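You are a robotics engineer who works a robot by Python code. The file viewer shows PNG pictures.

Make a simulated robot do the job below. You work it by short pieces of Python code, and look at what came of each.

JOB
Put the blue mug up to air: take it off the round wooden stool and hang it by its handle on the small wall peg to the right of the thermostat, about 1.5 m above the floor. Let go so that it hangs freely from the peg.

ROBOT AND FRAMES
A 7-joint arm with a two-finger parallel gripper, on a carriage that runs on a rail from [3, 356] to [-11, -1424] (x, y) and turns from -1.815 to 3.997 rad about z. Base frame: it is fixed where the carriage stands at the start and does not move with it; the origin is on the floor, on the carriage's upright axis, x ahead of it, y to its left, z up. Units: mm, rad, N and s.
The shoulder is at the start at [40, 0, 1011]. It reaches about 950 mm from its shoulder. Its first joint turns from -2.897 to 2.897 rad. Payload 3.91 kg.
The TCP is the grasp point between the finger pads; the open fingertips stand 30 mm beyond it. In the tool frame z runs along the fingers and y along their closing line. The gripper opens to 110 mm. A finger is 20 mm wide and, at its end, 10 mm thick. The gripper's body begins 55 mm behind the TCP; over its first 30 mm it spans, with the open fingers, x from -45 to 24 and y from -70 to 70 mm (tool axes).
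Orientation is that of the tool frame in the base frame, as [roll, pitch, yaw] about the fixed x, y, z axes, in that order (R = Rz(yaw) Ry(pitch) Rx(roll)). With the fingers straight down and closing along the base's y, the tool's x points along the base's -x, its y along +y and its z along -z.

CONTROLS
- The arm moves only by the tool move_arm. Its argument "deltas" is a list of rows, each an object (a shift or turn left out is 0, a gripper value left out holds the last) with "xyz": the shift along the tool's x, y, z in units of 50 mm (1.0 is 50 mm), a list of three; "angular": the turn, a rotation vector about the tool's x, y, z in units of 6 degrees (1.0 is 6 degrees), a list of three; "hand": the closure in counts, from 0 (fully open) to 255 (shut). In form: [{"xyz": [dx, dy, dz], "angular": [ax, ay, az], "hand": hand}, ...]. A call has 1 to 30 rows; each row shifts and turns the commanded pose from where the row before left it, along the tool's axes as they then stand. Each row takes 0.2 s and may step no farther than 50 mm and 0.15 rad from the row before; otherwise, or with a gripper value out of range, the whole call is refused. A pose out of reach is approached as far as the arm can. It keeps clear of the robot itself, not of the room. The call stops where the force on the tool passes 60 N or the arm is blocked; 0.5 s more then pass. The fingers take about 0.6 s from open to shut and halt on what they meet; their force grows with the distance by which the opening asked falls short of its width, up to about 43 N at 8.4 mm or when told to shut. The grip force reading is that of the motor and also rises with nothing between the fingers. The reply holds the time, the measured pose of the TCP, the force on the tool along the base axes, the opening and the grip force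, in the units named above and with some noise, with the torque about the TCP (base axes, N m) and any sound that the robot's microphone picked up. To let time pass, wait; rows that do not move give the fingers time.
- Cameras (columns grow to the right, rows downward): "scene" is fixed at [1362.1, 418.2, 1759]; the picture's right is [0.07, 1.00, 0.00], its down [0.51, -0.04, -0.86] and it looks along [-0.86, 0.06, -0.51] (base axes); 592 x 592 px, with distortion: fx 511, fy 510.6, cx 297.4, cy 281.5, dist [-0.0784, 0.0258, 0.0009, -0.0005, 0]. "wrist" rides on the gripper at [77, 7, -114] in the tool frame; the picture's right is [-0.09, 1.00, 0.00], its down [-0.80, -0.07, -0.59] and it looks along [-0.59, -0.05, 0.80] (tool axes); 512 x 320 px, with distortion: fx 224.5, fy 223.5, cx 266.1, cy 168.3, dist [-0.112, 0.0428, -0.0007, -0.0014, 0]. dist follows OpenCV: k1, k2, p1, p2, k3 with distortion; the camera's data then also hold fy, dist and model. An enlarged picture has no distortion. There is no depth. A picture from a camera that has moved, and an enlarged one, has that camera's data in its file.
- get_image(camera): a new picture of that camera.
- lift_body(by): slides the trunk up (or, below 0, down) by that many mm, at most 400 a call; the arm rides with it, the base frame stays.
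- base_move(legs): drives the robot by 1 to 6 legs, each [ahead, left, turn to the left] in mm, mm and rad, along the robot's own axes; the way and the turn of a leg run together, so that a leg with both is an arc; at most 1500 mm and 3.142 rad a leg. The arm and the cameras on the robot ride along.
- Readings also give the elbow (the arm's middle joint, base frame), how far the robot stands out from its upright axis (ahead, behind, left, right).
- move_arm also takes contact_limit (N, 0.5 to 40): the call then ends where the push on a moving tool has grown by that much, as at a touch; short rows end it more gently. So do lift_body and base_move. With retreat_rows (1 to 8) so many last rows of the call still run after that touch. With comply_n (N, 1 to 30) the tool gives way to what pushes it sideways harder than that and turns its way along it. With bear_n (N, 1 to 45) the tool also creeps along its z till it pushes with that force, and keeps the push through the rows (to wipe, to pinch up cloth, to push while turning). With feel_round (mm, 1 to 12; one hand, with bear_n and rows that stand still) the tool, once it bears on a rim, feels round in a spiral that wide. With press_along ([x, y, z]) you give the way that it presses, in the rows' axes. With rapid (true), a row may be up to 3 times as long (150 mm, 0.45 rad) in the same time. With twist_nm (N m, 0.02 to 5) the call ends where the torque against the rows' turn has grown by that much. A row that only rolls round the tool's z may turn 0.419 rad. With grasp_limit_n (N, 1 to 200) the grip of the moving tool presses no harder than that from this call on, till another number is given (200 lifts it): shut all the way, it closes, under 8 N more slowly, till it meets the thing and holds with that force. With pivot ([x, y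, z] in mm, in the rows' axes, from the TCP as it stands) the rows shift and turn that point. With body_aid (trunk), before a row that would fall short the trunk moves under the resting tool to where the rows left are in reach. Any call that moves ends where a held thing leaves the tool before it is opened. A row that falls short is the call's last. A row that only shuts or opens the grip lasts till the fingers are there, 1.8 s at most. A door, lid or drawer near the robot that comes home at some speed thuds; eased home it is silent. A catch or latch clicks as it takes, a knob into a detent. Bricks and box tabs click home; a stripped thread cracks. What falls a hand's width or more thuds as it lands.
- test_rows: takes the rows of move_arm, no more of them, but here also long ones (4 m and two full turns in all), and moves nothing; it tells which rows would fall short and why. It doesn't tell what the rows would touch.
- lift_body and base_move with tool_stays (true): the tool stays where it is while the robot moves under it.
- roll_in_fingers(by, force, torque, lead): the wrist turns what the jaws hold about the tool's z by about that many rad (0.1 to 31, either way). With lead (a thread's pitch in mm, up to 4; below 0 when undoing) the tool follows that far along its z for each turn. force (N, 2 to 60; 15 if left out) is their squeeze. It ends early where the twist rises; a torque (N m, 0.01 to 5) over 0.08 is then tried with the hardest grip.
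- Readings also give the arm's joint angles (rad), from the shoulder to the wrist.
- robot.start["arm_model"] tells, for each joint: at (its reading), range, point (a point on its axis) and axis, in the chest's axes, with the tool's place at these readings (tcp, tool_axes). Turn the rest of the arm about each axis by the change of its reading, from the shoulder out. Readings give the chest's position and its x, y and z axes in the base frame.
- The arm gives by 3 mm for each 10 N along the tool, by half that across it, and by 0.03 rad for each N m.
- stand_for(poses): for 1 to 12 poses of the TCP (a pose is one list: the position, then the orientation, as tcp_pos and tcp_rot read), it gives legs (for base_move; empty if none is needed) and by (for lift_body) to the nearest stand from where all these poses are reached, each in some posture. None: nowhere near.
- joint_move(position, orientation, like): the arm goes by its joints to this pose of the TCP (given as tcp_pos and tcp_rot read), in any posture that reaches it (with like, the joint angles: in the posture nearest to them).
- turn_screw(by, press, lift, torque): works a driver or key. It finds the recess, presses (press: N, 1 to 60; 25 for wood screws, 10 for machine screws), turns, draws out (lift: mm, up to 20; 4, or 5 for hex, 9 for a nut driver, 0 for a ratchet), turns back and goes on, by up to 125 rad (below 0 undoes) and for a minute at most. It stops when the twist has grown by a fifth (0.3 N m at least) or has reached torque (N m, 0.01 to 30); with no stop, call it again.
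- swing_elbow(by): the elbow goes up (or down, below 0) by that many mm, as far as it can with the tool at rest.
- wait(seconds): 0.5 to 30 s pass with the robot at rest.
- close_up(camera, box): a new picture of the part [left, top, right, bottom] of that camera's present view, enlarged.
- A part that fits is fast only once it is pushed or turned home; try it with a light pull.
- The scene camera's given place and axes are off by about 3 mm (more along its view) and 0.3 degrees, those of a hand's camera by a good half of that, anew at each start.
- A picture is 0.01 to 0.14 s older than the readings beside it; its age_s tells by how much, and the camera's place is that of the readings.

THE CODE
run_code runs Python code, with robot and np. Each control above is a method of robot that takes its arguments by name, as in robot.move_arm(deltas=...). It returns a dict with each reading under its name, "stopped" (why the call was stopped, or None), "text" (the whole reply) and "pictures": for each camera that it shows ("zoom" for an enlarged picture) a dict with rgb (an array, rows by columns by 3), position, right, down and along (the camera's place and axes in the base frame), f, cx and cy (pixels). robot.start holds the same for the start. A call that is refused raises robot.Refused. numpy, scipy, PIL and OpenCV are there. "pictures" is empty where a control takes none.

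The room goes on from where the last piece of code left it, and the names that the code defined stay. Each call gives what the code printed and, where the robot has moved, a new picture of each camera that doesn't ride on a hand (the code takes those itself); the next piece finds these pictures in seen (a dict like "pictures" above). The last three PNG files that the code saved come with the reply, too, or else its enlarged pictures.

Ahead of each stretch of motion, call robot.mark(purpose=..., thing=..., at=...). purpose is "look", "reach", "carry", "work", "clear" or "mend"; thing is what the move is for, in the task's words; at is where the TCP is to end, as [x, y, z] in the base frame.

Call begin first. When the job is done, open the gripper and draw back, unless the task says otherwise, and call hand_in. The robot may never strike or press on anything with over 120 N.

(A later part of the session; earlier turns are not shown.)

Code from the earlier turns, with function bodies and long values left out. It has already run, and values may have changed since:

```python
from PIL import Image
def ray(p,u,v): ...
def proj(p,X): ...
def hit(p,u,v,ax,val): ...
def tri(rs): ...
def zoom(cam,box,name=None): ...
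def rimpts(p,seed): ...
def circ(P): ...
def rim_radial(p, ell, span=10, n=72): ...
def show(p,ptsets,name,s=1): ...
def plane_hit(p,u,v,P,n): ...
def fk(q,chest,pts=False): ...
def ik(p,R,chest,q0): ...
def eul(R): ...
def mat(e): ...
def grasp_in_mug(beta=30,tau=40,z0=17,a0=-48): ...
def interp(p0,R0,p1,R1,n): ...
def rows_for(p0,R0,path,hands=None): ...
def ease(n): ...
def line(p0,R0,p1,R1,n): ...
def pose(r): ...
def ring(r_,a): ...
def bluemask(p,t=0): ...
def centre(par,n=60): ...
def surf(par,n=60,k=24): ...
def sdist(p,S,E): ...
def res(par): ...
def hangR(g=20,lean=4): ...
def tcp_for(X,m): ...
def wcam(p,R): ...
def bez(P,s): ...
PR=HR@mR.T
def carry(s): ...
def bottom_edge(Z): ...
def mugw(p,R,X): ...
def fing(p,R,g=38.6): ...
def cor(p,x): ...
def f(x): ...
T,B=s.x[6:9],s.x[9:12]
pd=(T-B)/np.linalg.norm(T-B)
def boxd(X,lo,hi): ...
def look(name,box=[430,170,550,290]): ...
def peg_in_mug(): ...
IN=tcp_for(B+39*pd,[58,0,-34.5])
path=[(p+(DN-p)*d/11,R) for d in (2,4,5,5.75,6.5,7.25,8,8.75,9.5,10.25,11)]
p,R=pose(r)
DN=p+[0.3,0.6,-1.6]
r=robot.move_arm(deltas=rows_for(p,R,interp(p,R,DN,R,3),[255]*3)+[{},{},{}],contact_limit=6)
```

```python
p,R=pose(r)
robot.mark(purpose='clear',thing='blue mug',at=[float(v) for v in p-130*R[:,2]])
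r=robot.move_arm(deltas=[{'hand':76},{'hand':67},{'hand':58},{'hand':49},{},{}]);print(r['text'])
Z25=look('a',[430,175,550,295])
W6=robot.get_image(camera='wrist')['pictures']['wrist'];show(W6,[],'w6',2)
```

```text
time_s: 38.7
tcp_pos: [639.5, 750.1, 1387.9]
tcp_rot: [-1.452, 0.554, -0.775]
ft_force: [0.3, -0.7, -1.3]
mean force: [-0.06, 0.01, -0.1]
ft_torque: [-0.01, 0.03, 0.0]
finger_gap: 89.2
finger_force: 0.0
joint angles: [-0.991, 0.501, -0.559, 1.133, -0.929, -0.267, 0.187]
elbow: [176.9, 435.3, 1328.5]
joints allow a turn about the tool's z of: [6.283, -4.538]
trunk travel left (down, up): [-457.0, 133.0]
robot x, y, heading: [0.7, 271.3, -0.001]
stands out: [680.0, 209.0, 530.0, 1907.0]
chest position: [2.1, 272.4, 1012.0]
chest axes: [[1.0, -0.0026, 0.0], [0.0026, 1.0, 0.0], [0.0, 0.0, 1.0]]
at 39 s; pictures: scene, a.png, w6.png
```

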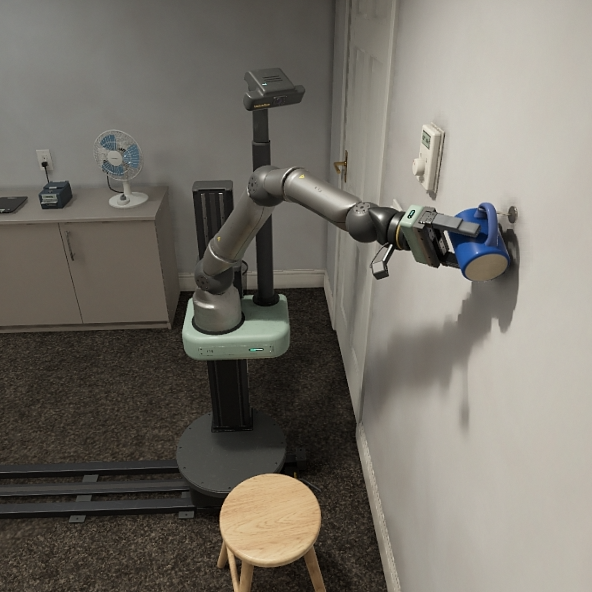

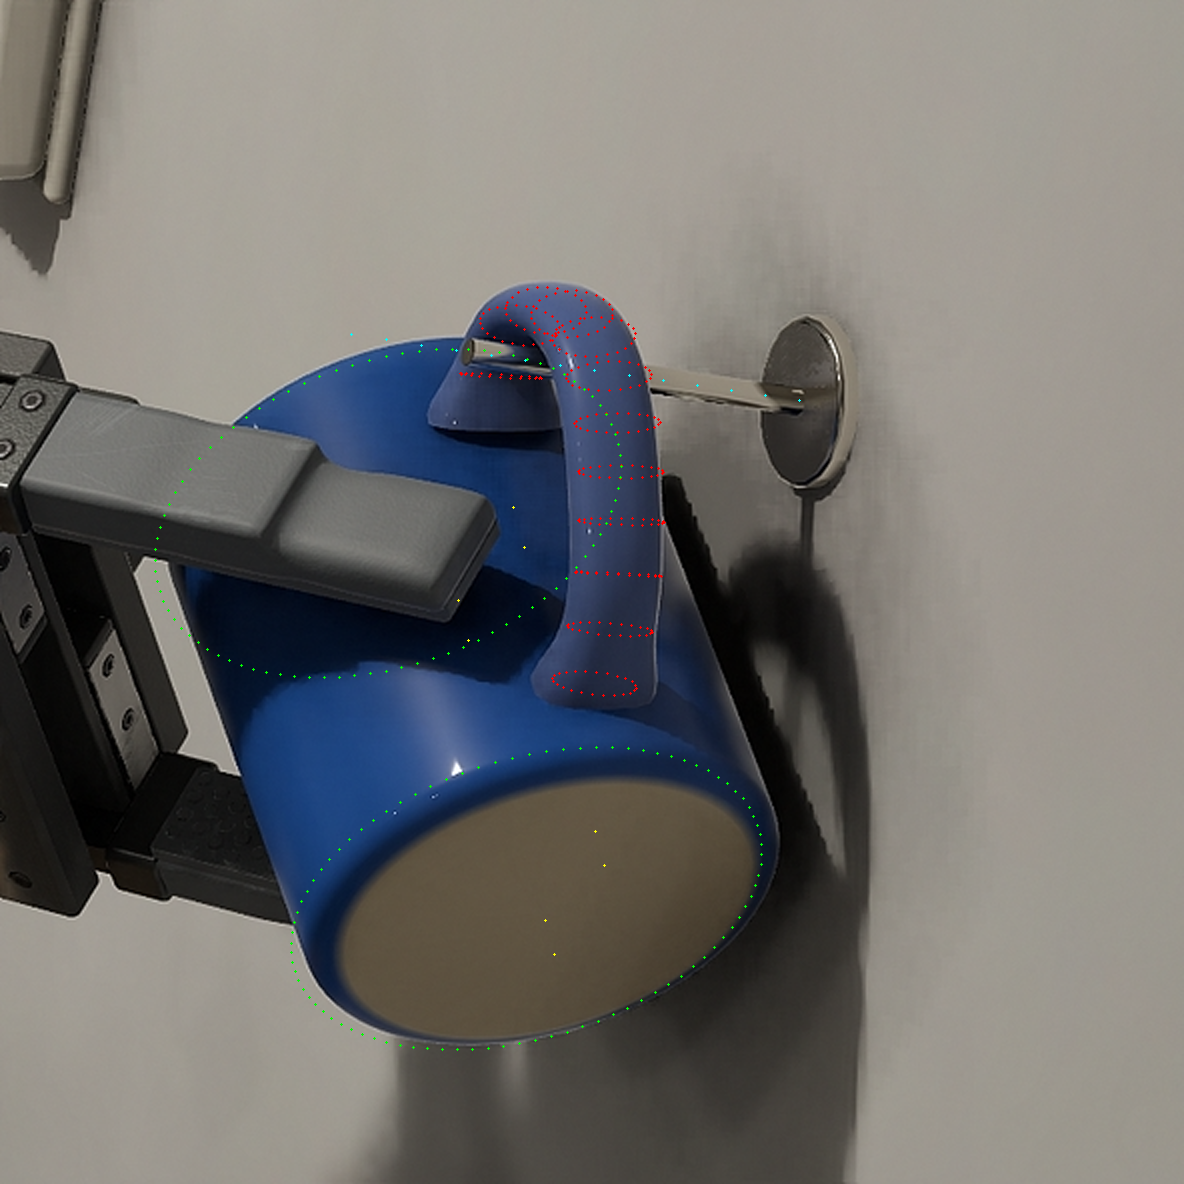

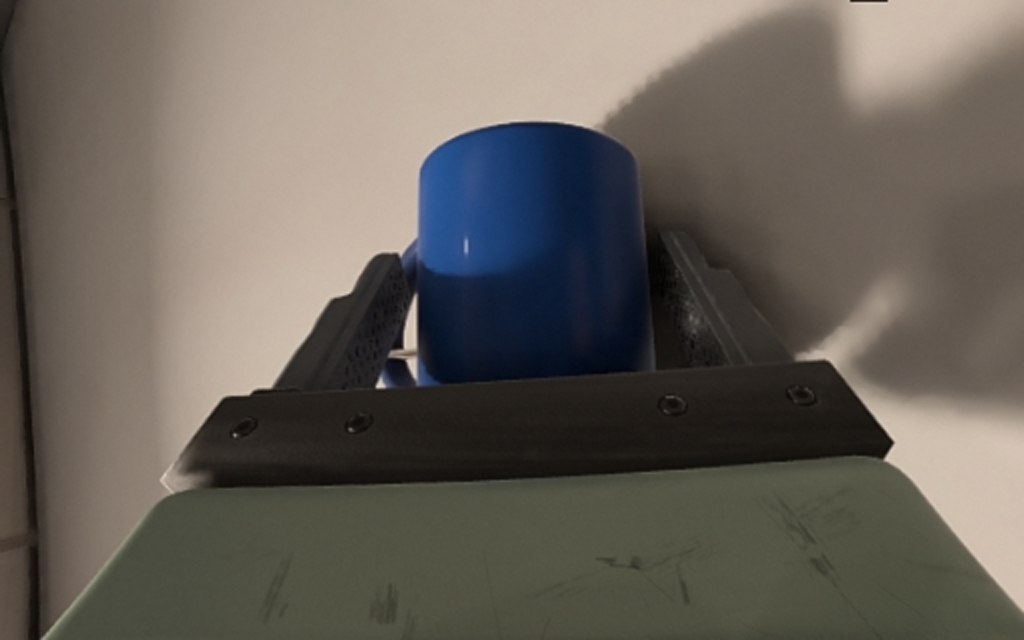

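```python
p,R=pose(r);ds=[3,9,19,33,52,76,102,126,143,150]
robot.mark(purpose='clear',thing='blue mug',at=[float(v) for v in p-150*R[:,2]])
r=robot.move_arm(deltas=rows_for(p,R,[(p-d*R[:,2],R) for d in ds],[49,49,49,49,49,20,0,0,0,0]));print(r['text'])
Za=zoom('scene',[430,175,550,295])
r=robot.wait(seconds=3);print(r['text'])
Zb=zoom('scene',[430,175,550,295])
Image.fromarray(np.hstack([Za['rgb'],Zb['rgb']])).save('a.png')
for Z in (Z25,Za,Zb): print(np.argwhere(bluemask(Z,15)).mean(0))
W7=robot.get_image(camera='wrist')['pictures']['wrist'];u,v=proj(W7,B+40*pd-[0,0,40])[0]
show(zoom('wrist',[u-80,max(0,v-50),u+80,max(0,v-50)+100]),[],'w7',2)
```

```text
time_s: 41.2
tcp_pos: [528.2, 652.0, 1373.6]
tcp_rot: [-1.449, 0.554, -0.771]
ft_force: [0.2, 0.5, -0.1]
ft_torque: [0.03, -0.02, 0.0]
finger_gap: 109.7
finger_force: 0.0
joint angles: [-1.44, 0.061, -0.85, 1.74, -0.417, -0.351, -0.555]
elbow: [78.0, 316.1, 1386.9]
joints allow a turn about the tool's z of: [3.665, -4.538]
trunk travel left (down, up): [-457.0, 133.0]
robot x, y, heading: [0.7, 271.3, -0.001]
stands out: [572.0, 209.0, 435.0, 1907.0]
chest position: [2.1, 272.3, 1012.0]
chest axes: [[1.0, -0.0026, 0.0], [0.0026, 1.0, 0.0001], [0.0, -0.0001, 1.0]]
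time_s: 44.2
tcp_pos: [528.3, 652.3, 1373.8]
tcp_rot: [-1.449, 0.554, -0.771]
ft_force: [0.1, 0.4, 0.2]
mean force: [0.04, 0.08, -0.12]
ft_torque: [0.0, -0.01, 0.03]
finger_gap: 109.7
finger_force: 0.1
joint angles: [-1.438, 0.063, -0.848, 1.738, -0.421, -0.349, -0.552]
elbow: [78.0, 316.1, 1386.9]
trunk travel left (down, up): [-457.0, 133.0]
robot x, y, heading: [0.7, 271.3, -0.001]
stands out: [572.0, 209.0, 435.0, 1907.0]
chest position: [2.1, 272.4, 1012.0]
chest axes: [[1.0, -0.0026, 0.0], [0.0026, 1.0, 0.0], [0.0, 0.0, 1.0]]
[307.03  234.218]
[299.277 220.616]
[299.258 220.578]
at 44 s; pictures: scene, a.png, w7.png
```

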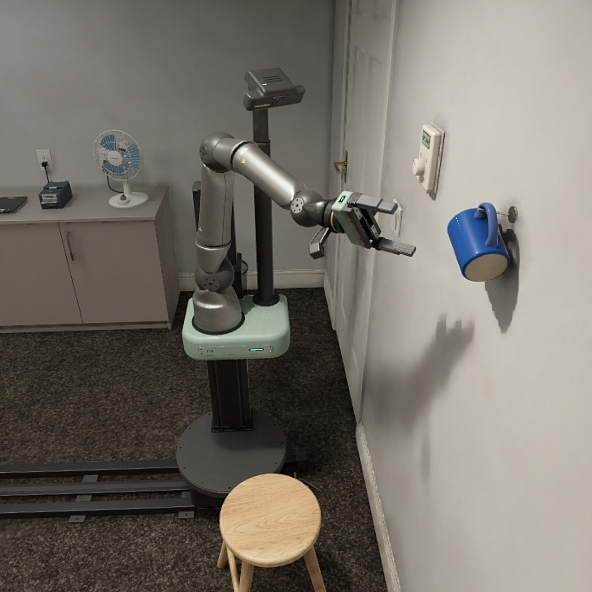

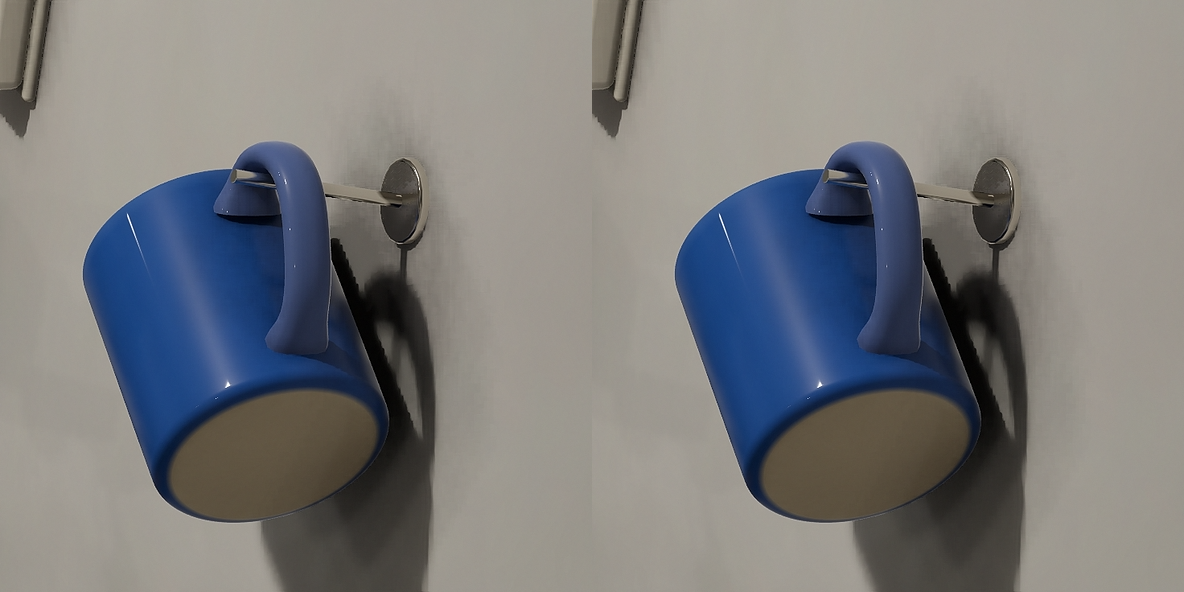

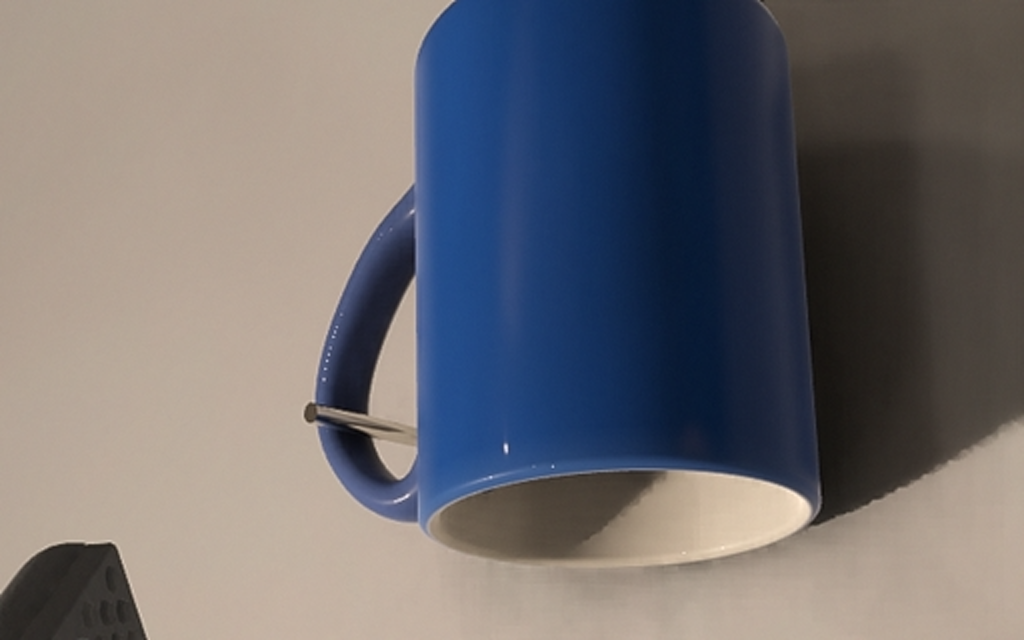

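Request:
hand_in()

```text
Handed in.
```

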